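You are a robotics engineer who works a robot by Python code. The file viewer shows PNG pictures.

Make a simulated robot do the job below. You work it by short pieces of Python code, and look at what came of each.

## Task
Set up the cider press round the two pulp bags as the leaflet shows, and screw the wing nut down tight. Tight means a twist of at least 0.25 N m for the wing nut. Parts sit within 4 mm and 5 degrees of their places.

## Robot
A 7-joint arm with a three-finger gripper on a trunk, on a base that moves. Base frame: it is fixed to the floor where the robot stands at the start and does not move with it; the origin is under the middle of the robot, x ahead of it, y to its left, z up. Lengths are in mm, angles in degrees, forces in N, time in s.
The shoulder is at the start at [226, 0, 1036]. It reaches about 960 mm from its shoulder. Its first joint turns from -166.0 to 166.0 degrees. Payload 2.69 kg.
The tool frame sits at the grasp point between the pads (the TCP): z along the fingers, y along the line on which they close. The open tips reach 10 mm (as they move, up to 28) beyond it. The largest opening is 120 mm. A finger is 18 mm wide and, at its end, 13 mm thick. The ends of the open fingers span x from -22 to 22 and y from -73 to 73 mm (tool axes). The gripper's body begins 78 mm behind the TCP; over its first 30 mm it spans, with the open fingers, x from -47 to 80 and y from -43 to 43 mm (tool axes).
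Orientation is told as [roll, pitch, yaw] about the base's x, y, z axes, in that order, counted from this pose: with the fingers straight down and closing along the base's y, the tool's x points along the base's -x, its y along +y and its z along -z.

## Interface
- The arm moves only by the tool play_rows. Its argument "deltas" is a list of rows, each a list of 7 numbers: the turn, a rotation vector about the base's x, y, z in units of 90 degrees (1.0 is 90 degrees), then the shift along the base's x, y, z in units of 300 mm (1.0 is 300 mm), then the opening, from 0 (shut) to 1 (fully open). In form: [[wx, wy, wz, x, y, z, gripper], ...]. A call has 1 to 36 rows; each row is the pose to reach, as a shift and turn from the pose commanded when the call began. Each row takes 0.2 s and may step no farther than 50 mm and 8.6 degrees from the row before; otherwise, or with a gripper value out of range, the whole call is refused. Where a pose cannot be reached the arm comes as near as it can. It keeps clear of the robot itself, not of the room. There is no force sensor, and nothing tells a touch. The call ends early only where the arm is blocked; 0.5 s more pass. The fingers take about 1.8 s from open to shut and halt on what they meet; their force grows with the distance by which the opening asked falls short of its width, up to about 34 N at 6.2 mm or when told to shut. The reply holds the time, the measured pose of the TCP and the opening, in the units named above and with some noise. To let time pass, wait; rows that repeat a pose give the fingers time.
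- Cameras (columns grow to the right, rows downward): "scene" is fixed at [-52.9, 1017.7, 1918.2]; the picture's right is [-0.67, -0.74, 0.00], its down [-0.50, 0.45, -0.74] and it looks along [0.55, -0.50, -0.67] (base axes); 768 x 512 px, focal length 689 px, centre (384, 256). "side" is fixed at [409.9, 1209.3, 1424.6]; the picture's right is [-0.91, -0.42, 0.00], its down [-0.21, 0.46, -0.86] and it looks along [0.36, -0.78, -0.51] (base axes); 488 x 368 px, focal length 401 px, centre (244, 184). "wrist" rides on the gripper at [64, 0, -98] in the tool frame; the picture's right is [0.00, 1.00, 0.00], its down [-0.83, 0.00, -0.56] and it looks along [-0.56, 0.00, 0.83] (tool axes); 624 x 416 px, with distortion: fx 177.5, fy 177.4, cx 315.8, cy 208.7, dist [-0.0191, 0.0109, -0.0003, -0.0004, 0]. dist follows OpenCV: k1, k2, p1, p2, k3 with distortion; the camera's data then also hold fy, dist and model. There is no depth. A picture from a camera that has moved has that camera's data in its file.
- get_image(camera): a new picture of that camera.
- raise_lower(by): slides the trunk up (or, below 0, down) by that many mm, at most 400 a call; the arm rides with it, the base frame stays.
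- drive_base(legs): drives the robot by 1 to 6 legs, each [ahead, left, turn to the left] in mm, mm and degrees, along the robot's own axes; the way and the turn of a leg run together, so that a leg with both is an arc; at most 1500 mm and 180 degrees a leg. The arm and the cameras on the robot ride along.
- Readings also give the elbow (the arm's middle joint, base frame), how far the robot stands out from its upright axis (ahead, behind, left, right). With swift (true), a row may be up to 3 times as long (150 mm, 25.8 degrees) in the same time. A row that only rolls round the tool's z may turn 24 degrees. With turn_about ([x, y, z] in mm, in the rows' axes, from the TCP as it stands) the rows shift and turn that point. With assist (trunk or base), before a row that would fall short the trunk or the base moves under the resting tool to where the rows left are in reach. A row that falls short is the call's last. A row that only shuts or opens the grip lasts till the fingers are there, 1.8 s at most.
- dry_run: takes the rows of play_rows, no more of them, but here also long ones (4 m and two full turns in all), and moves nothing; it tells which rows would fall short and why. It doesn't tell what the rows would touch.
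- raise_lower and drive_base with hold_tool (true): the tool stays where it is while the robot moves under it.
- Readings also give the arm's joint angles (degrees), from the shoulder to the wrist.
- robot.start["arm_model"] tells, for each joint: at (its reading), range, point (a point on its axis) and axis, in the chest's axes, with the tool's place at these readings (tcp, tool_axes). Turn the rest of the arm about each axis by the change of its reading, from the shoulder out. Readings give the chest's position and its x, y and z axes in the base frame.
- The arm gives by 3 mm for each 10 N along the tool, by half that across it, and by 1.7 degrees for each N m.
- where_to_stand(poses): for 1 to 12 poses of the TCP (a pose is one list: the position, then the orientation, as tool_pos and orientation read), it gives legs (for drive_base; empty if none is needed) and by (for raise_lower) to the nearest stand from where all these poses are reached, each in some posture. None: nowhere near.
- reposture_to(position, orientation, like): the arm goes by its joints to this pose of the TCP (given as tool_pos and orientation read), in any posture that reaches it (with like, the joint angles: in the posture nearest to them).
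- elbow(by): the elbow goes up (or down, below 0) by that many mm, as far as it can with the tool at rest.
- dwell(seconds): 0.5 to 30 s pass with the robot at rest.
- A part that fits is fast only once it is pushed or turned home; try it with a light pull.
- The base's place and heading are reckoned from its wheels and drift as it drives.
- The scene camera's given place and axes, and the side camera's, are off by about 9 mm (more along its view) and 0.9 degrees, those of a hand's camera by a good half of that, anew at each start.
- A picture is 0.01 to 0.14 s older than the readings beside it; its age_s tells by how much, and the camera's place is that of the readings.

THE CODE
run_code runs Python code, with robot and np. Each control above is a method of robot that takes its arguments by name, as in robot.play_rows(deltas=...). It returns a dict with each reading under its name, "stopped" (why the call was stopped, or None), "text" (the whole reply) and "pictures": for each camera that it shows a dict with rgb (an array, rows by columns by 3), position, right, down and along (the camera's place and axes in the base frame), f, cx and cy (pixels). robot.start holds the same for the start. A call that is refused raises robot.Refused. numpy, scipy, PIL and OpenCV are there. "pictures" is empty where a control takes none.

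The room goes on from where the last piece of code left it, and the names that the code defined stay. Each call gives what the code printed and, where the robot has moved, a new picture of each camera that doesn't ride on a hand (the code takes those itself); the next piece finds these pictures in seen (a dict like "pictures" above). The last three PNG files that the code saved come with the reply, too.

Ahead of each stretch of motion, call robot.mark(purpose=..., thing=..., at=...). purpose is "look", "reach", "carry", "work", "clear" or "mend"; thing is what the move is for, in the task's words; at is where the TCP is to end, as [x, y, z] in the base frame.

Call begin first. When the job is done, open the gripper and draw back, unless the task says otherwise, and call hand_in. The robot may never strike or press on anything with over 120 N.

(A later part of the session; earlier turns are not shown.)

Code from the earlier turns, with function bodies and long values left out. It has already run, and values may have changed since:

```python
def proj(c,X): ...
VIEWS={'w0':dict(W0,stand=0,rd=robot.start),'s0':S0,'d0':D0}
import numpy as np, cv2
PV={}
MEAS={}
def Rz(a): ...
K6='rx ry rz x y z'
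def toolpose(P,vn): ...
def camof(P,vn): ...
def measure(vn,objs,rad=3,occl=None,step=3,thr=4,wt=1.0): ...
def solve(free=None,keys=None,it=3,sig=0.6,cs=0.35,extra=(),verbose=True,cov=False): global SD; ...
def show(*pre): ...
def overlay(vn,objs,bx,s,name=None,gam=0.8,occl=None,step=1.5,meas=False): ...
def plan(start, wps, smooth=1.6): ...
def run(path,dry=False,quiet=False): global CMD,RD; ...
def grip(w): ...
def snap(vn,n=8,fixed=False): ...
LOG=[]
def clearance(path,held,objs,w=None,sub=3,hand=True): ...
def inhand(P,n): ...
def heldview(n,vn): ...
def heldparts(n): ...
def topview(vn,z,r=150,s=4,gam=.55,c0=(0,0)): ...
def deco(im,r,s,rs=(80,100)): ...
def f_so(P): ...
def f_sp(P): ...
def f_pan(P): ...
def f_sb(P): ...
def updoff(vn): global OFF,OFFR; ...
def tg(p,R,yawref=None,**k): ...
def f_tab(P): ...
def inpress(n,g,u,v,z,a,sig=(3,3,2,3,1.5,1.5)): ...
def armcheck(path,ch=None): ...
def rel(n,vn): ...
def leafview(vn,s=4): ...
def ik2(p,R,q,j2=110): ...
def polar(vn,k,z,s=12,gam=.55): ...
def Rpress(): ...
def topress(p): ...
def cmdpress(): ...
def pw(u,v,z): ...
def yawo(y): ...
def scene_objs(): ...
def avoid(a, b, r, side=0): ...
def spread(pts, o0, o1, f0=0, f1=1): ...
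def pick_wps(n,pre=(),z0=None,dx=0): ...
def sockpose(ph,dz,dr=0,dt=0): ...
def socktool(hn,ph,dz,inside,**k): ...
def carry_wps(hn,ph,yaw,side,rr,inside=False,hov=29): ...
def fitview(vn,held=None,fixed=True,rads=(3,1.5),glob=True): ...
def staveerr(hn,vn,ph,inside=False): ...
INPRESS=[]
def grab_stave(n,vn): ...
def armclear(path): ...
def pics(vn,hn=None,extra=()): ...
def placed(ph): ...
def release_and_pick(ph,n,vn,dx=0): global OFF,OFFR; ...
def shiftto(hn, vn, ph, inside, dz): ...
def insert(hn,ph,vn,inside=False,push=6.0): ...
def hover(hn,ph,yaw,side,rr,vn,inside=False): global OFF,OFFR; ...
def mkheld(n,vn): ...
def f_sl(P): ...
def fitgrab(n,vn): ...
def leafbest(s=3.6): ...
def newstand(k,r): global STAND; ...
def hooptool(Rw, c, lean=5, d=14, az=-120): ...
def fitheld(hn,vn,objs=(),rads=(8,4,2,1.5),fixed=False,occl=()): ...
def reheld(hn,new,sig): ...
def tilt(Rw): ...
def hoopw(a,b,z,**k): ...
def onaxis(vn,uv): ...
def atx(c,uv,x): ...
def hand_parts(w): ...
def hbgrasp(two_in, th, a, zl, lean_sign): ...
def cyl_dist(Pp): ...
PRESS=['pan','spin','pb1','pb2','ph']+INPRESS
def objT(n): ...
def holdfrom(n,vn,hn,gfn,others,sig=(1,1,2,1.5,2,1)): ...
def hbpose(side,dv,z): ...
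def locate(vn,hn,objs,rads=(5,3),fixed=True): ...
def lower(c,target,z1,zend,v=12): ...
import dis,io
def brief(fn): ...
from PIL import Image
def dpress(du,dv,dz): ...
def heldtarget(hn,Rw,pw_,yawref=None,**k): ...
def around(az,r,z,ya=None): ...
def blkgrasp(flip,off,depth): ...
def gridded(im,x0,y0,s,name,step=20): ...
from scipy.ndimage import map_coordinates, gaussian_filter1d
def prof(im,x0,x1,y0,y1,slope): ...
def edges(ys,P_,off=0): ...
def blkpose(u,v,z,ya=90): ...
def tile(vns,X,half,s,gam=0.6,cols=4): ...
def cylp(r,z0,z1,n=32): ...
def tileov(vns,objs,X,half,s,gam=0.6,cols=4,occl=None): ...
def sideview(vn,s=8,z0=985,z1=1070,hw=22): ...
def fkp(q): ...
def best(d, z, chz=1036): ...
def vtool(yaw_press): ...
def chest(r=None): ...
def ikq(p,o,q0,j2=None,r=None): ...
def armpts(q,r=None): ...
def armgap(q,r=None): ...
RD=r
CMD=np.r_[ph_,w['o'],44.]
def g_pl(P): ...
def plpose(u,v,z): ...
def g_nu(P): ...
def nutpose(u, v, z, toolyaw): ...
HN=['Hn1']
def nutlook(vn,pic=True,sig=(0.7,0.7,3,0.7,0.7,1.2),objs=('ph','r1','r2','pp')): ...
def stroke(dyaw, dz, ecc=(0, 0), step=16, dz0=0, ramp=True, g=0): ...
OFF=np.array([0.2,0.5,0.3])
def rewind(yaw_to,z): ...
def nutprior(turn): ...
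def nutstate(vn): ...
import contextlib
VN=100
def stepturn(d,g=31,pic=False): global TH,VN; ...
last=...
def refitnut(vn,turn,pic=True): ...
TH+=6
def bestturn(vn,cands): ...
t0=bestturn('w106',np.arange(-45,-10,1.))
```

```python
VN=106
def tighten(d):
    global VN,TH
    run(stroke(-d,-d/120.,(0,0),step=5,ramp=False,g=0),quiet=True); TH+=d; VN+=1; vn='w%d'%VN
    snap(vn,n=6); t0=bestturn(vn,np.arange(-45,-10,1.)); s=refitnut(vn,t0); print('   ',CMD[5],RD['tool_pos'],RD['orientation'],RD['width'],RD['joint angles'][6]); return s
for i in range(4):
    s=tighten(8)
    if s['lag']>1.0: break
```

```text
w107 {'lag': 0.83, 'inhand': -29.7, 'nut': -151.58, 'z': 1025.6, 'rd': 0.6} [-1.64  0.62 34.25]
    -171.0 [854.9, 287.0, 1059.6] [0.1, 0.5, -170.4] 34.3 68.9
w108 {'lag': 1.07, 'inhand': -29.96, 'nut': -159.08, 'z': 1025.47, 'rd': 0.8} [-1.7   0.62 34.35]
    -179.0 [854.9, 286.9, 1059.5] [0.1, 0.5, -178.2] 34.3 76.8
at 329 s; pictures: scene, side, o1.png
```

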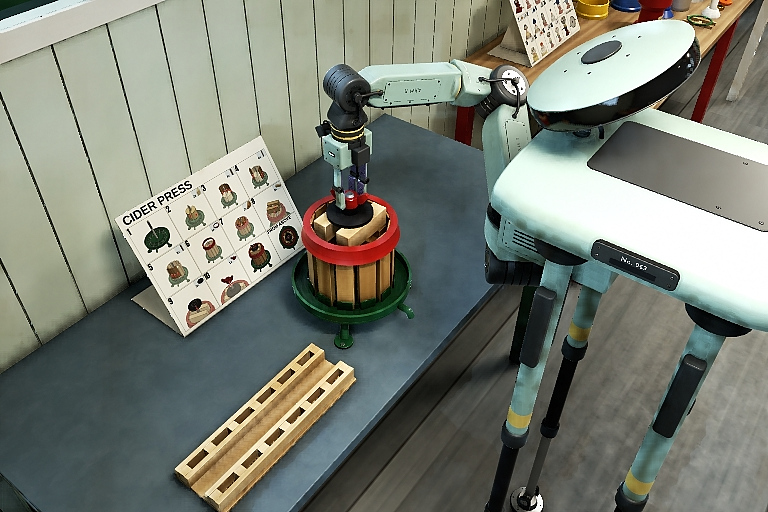

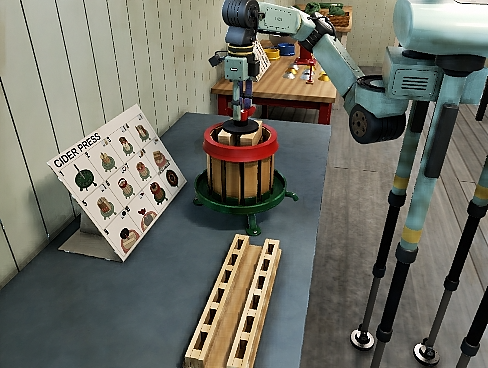

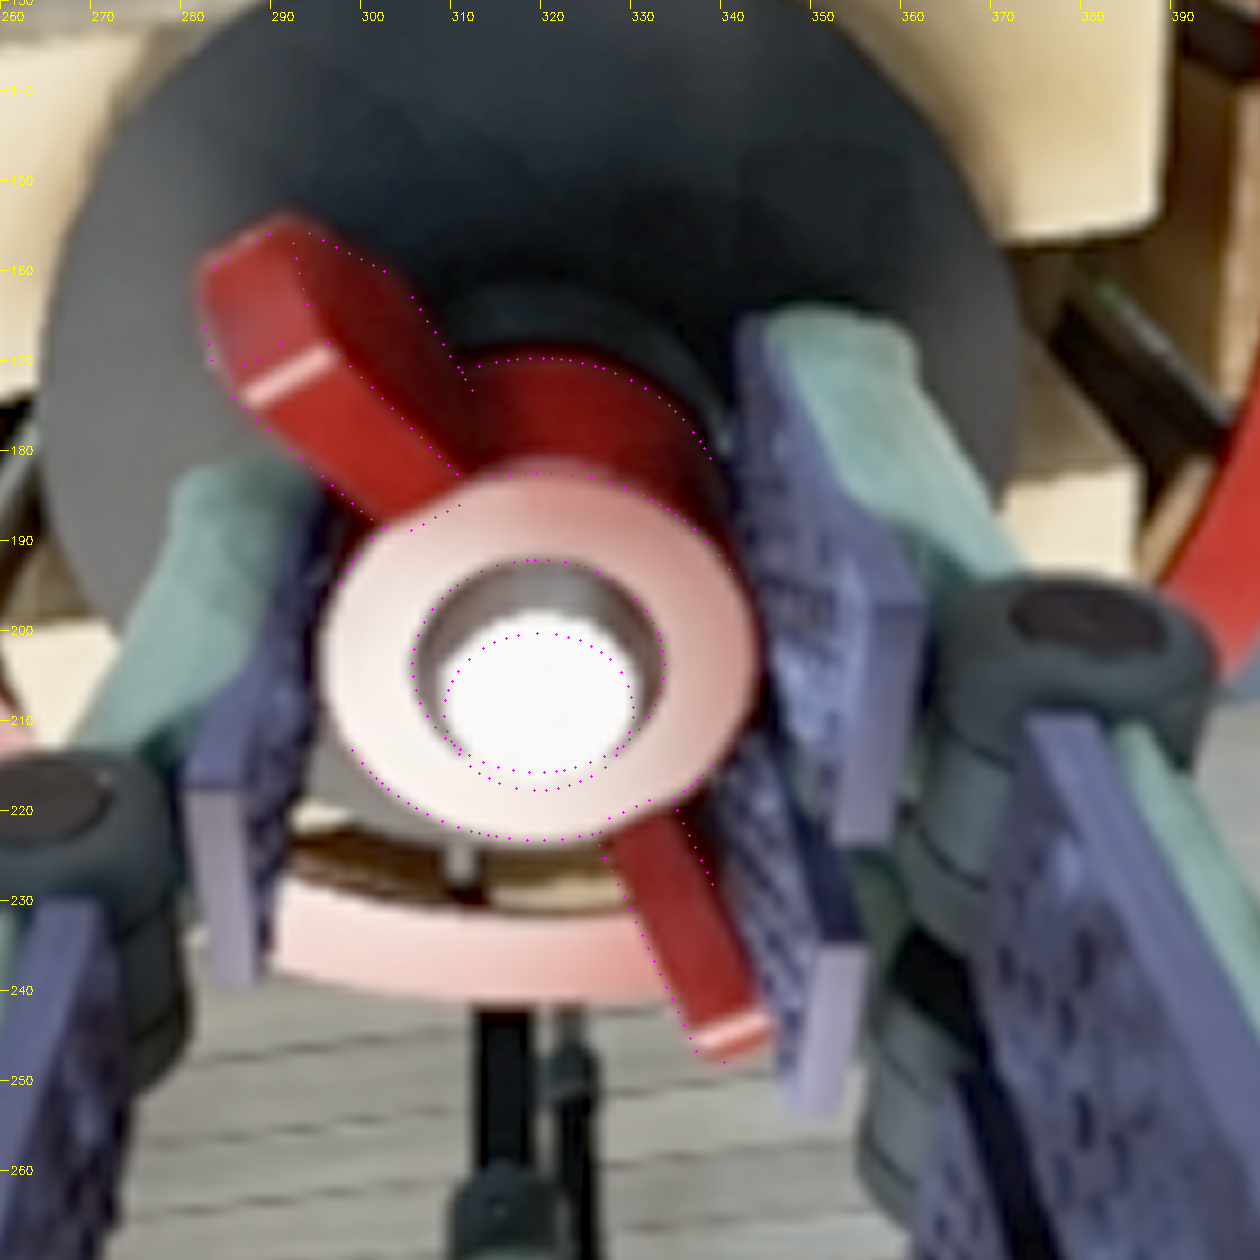

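```python
path=stroke(-6,-0.1,(0,0),step=3,ramp=False,g=0); path[:,0]+=np.array([0.7,1.4]); path[:,1]+=np.array([0.1,0.2])
run(path); TH+=6; VN+=1; vn='w%d'%VN
snap(vn,n=6); s=refitnut(vn,bestturn(vn,np.arange(-45,-10,1.)),pic=False); print(OFF)
overlay(vn,[HN[-1]+'@'+vn,'ph','r1','r2','pp','q1','q2'],(200,50,440,270),5.5,name='o1.png',gam=0.55)
```

```text
t 329.3 cmd [ 852.9  286.4 1059.8    0.     0.  -185.     0. ] err [ 2.3  0.2 -0.4] [-0.02 -0.3   1.  ] w 34.3 q [57.9, 117.1, -62.8, 114.2, -54.0, 100.6, 81.6] ch 1030.6
w109 {'lag': 1.31, 'inhand': -30.7, 'nut': -164.1, 'z': 1025.94, 'rd': 1.0} [-1.42  0.46 33.86]
[ 1.32 -0.03  0.01]
at 329 s; pictures: scene, side, o1.png
```

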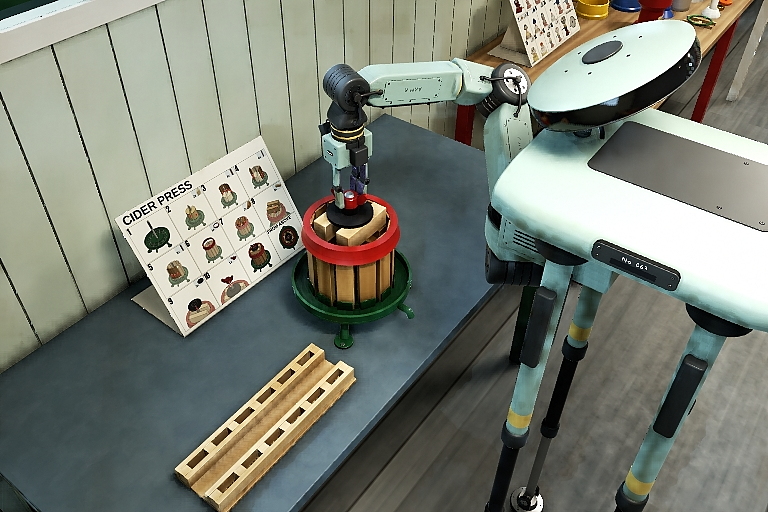

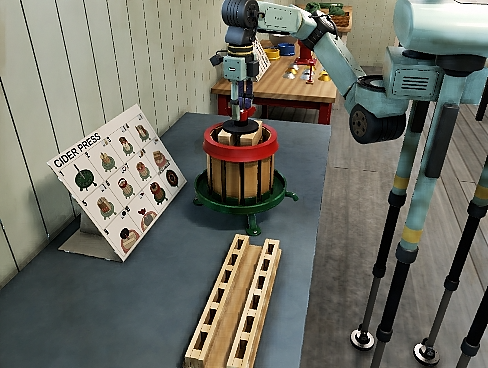

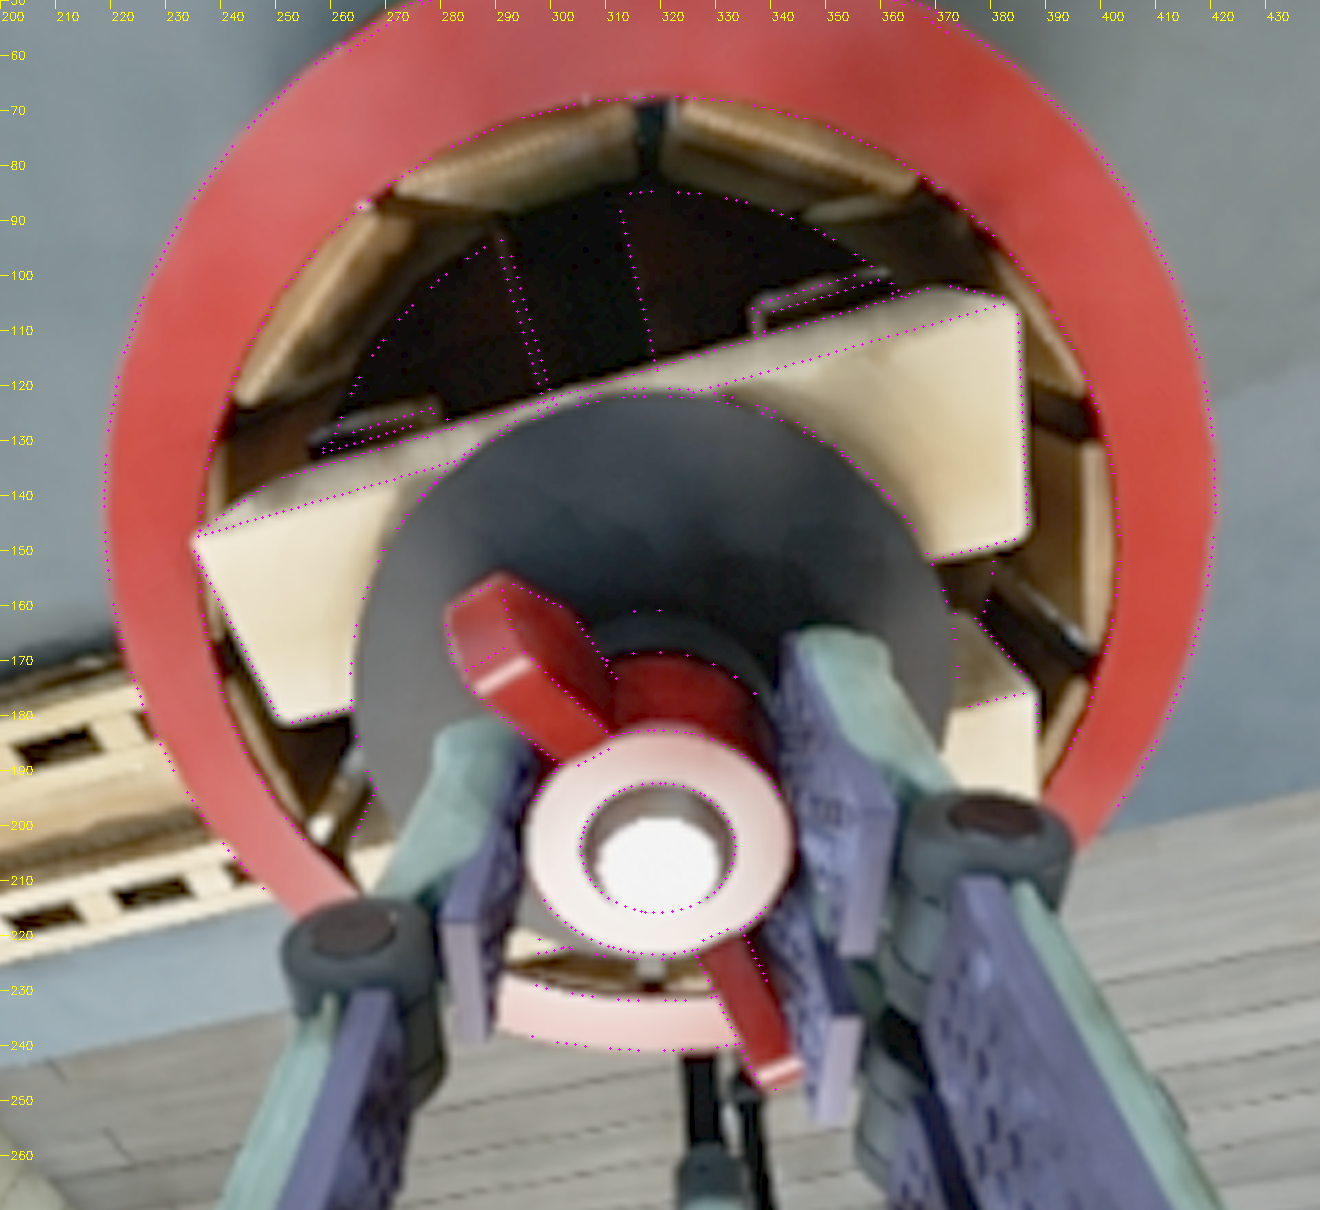

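```python
p0=CMD[:3].copy(); o0=CMD[3:6].copy()
robot.mark(purpose='clear',thing='wing nut',at=[float(x) for x in p0+dpress(-15,-230,25)])
grip(58)
VN+=1; vn='w%d'%VN
snap(vn,n=6); s=refitnut(vn,bestturn(vn,np.arange(-45,-10,1.)),pic=False); print(OFF)
overlay(vn,[HN[-1]+'@'+vn,'ph','r1','r2','pp'],(200,50,440,270),5.5,name='o1.png',gam=0.55)
R_,p_=inhand(PV,HN[-1]); tp,tR=toolpose(PV,vn); c=topress(tp+tR@p_); print(c)
inpress('pn',g_nu,c[0],c[1],c[2]-PV['pr.zf'],s['nut'],(1,1,1,2,0.5,0.5))
wps=[dict(p=p0+dpress(0,0,40),v=20,g=80),dict(p=p0+dpress(-3,-60,46),v=35,g=100),dict(p=p0+dpress(-15,-230,25),g=120)]
path=plan(CMD,wps); print(len(path),clearance(path,[],PRESS+['pn'])); print(run(path,dry=True))
```

```text
t 330.1 cmd [ 852.9  286.4 1059.8    0.     0.  -185.    58. ] err [0.1 1.9 0. ] [-0.03 -0.3  -0.  ] w 58.0 q [58.0, 117.4, -62.9, 114.3, -53.8, 100.3, 82.7] ch 1030.6
w110 {'lag': 0.26, 'inhand': -31.43, 'nut': -164.42, 'z': 1025.06, 'rd': 0.0} [-0.74  1.61 34.86]
[0.14 1.24 0.13]
[   0.52    0.   1025.06]
10 {('hand', 'spin'): (17.5, 0.0), ('hand', 'pp'): (8.1, 0.0), ('hand', 'pn'): (6.2, 0.0)}
every row is in reach
at 330 s; pictures: scene, side, o1.png
```

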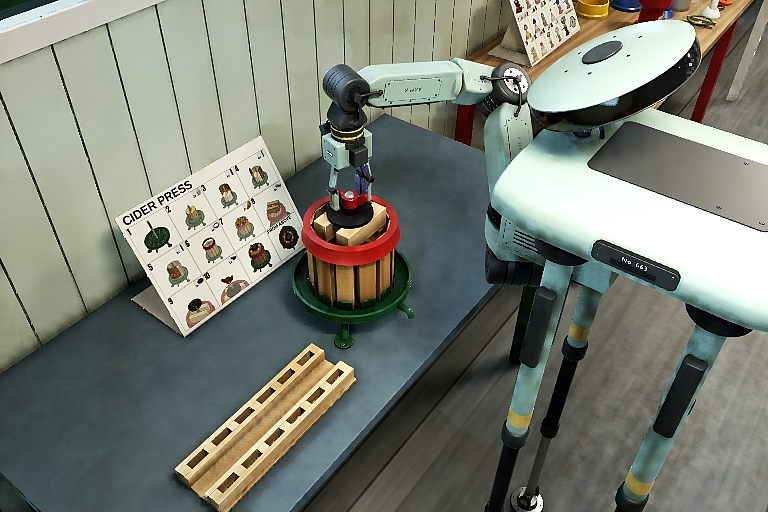

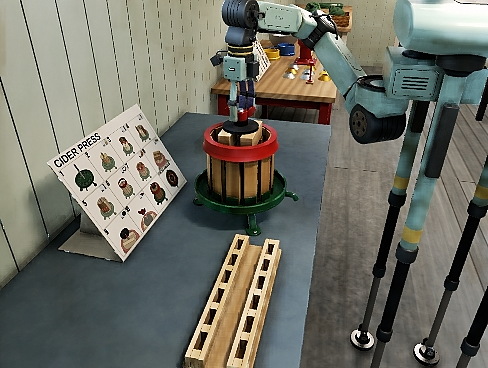

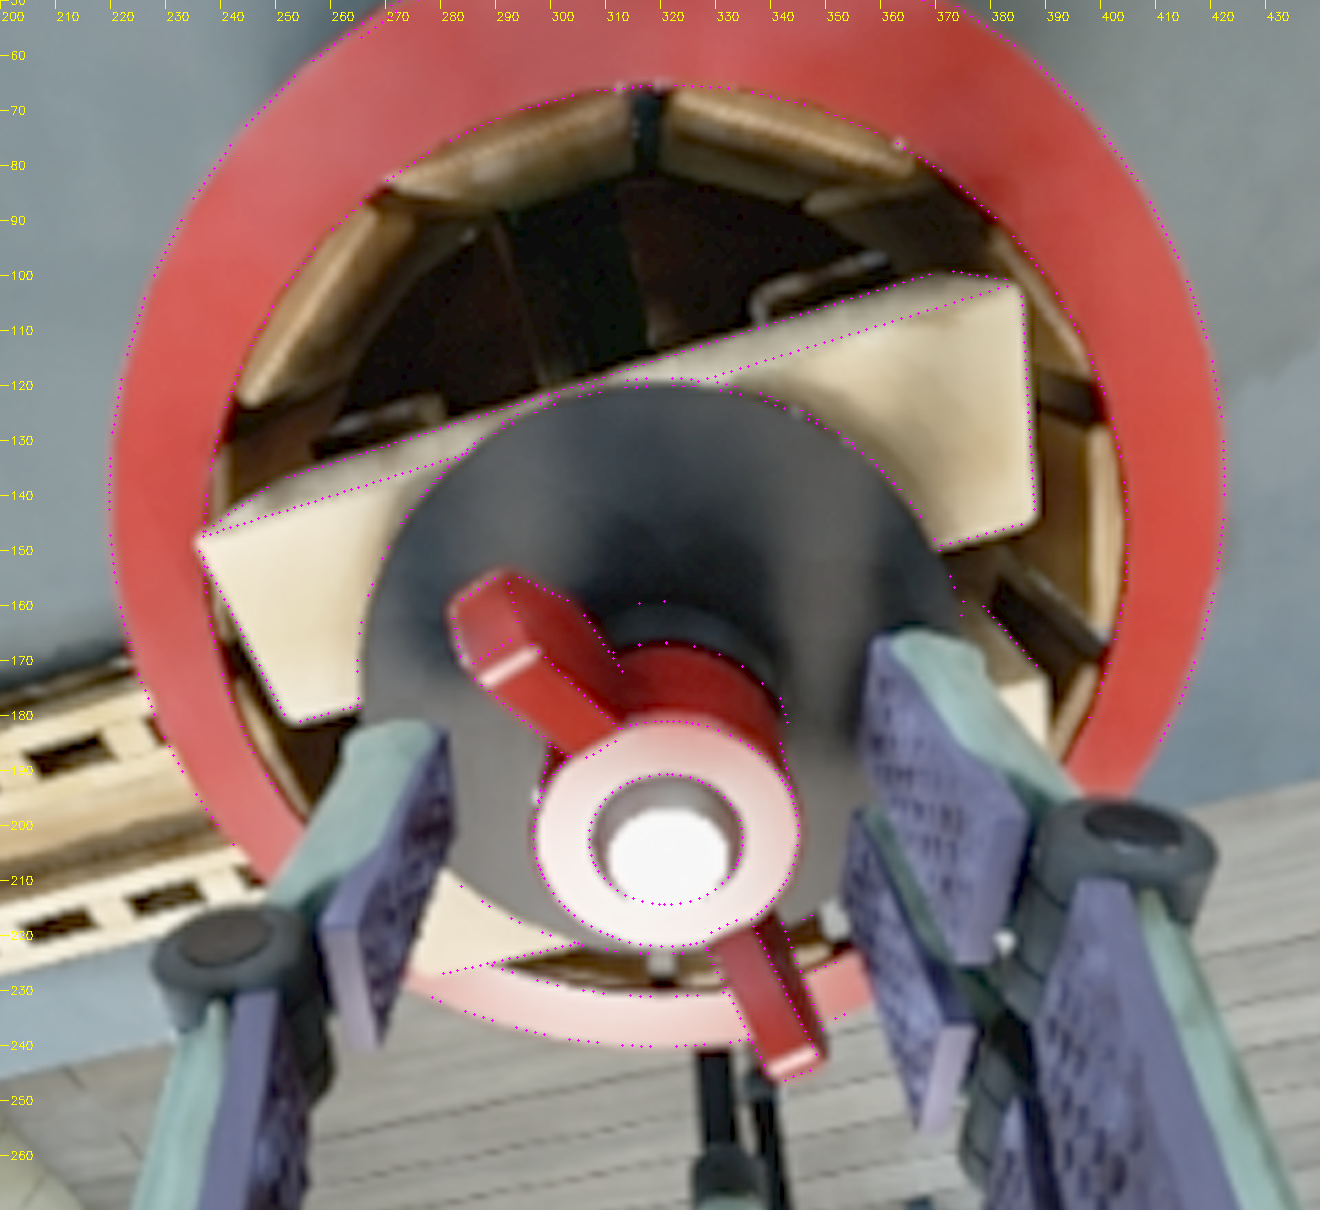

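```python
run(path)
snap('w111',n=8,fixed=True)
ob_=['ph','r1','r2','pp','pn']
for rad in (5,3,2):
    measure('w111',ob_,rad=rad,occl=ob_+INPRESS)
    solve(free=['w111.'+k for k in K6],keys=[k for k in MEAS if k[0]=='w111'],verbose=False)
# final check of the stack from the last pictures, the hoop as reference
vs_=['w107','w108','w109','w110','w111']
for rad in (2.5,1.5):
    for vn in vs_: measure(vn,['ph','r1','r2','pp','q1','q2'],rad=rad,occl=['ph','r1','r2','pp','pn','q1','q2']+INPRESS,thr=2)
    solve(free=[o+'.'+k for o in ['r1','r2','pp','q1','q2'] for k in ['u','v','z','a']]+[v+'.'+k for v in vs_ for k in K6],keys=[k for k in MEAS if k[0] in vs_ and k[1] in ['ph','r1','r2','pp','q1','q2']],verbose=False)
show('q1','q2','r1','r2','pp','pn','ph')
overlay('w111',ob_,(20,20,330,300),4,name='o1.png',gam=0.7,occl=ob_+INPRESS)
a_=cv2.resize(VIEWS['s111']['rgb'][150:380,250:450],None,fx=4,fy=4,interpolation=cv2.INTER_CUBIC); b_=cv2.resize(VIEWS['d111']['rgb'][90:243,175:315],None,fx=6.013,fy=6.013,interpolation=cv2.INTER_CUBIC)
Image.fromarray(np.hstack([a_,b_[:a_.shape[0]]])).save('o2.png')
Image.fromarray(np.hstack([VIEWS['s0']['rgb'],VIEWS['s111']['rgb']])).save('o3.png')
```

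```text
t 332.6 cmd [ 882.5   57.8 1084.8    0.     0.  -185.   120. ] err [-1.4  1.3  0.5] [ 0.09 -0.11 -0.1 ] w 118.2 q [86.7, 111.5, -58.6, 108.2, -57.8, 110.1, 49.7] ch 1028.9
q1 u=-0.73(0.20) v=-12.21(0.30) z=108.05(0.39) a=-89.91(0.34) rx=0.00 ry=0.00
q2 u=-2.53(0.38) v=12.85(0.56) z=107.59(0.83) a=90.02(0.54) rx=0.00 ry=0.00
r1 u=29.56(0.05) v=0.44(0.07) z=148.19(0.13) a=89.73(0.07) rx=0.00 ry=0.00
r2 u=-31.37(0.18) v=0.59(0.16) z=148.01(0.34) a=89.83(0.17) rx=0.00 ry=0.00
pp u=0.03(0.07) v=0.66(0.10) z=191.45(0.17) a=-0.00(0.01) rx=0.00 ry=0.00
pn u=0.52 v=0.00 z=215.06 a=-164.42 rx=0.00 ry=0.00
ph u=0.78 v=-0.59 z=139.78 a=0.00 rx=-0.07 ry=-0.01
at 333 s; pictures: scene, side, o1.png, o2.png, o3.png
```

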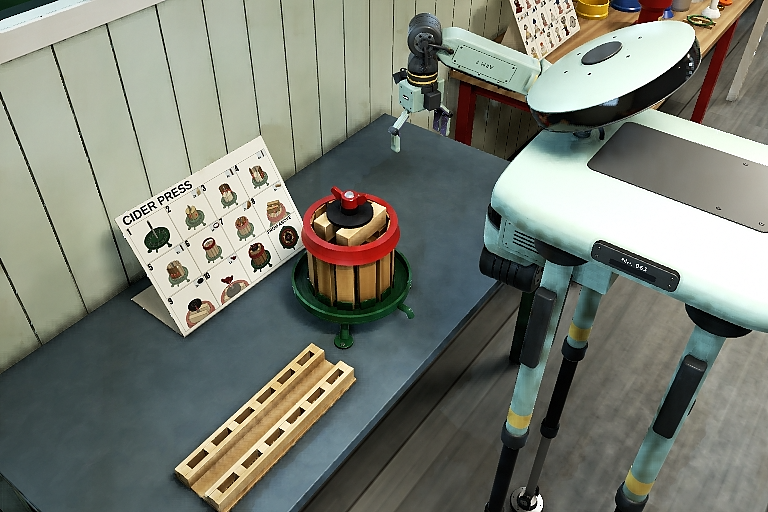

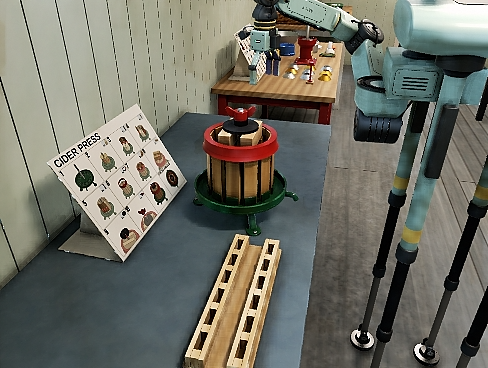

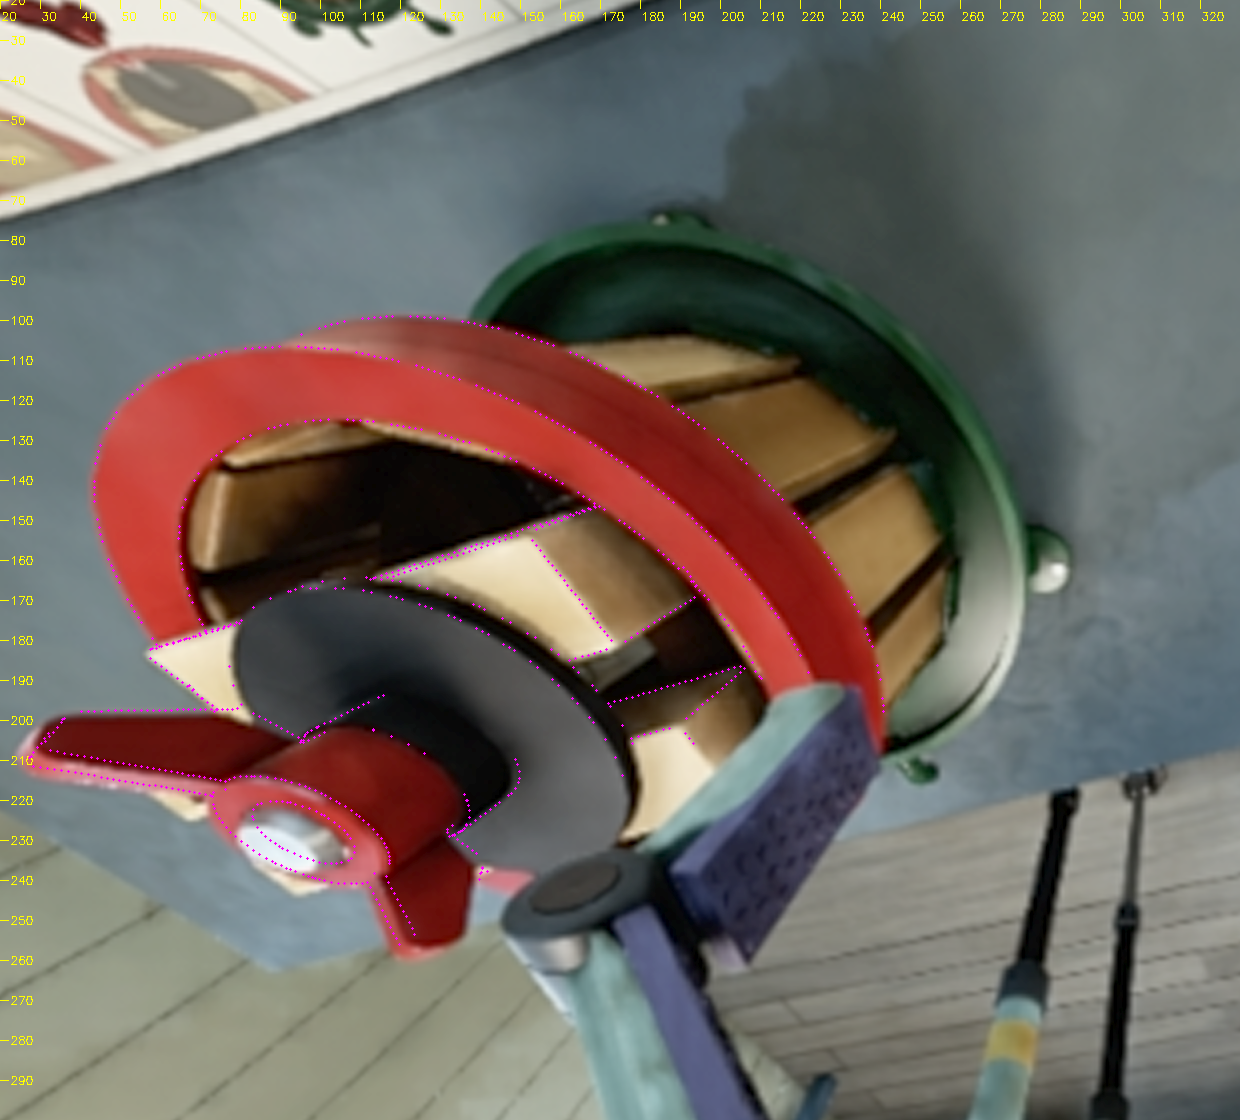

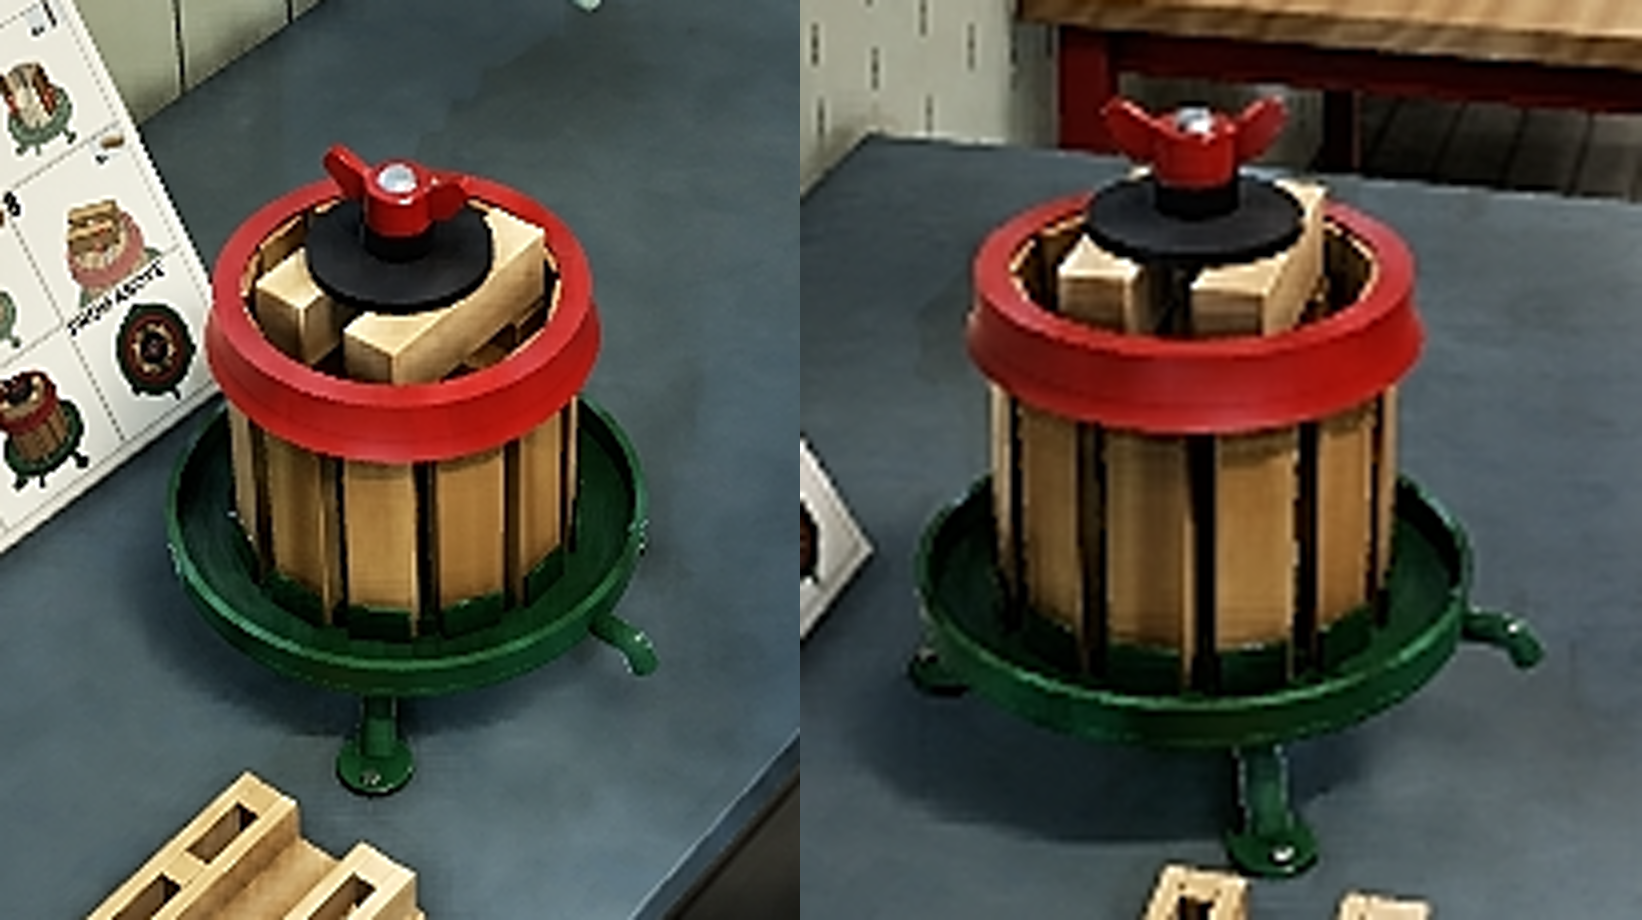

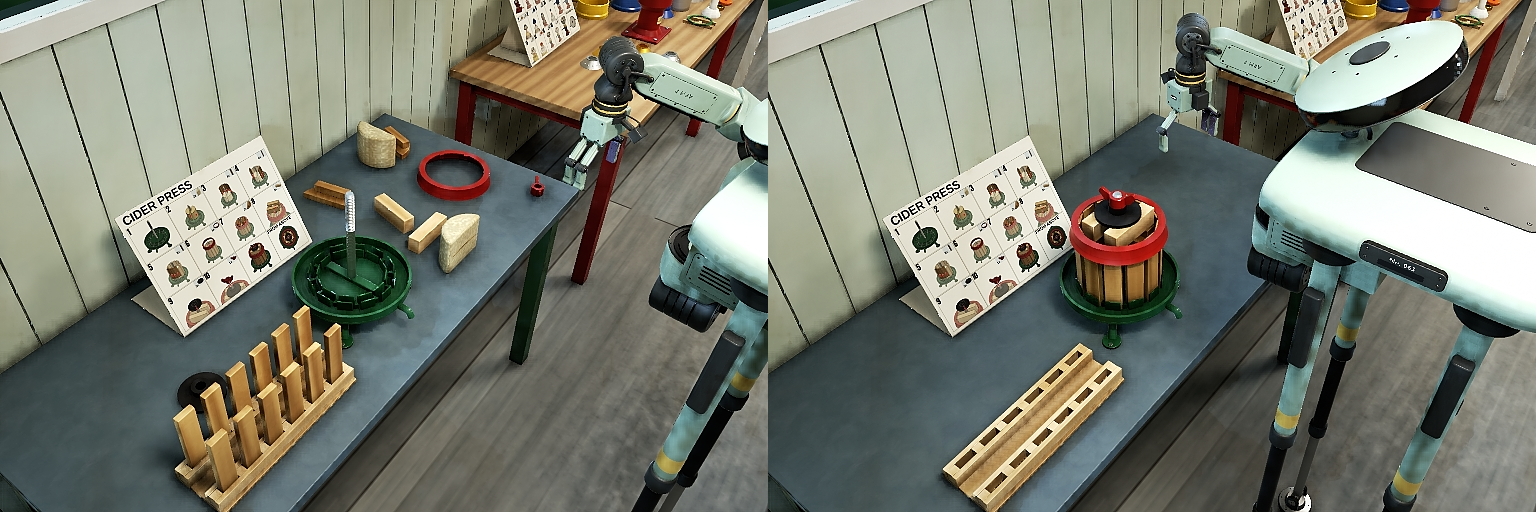

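Request:
hand_in()

```text
Handed in.
```

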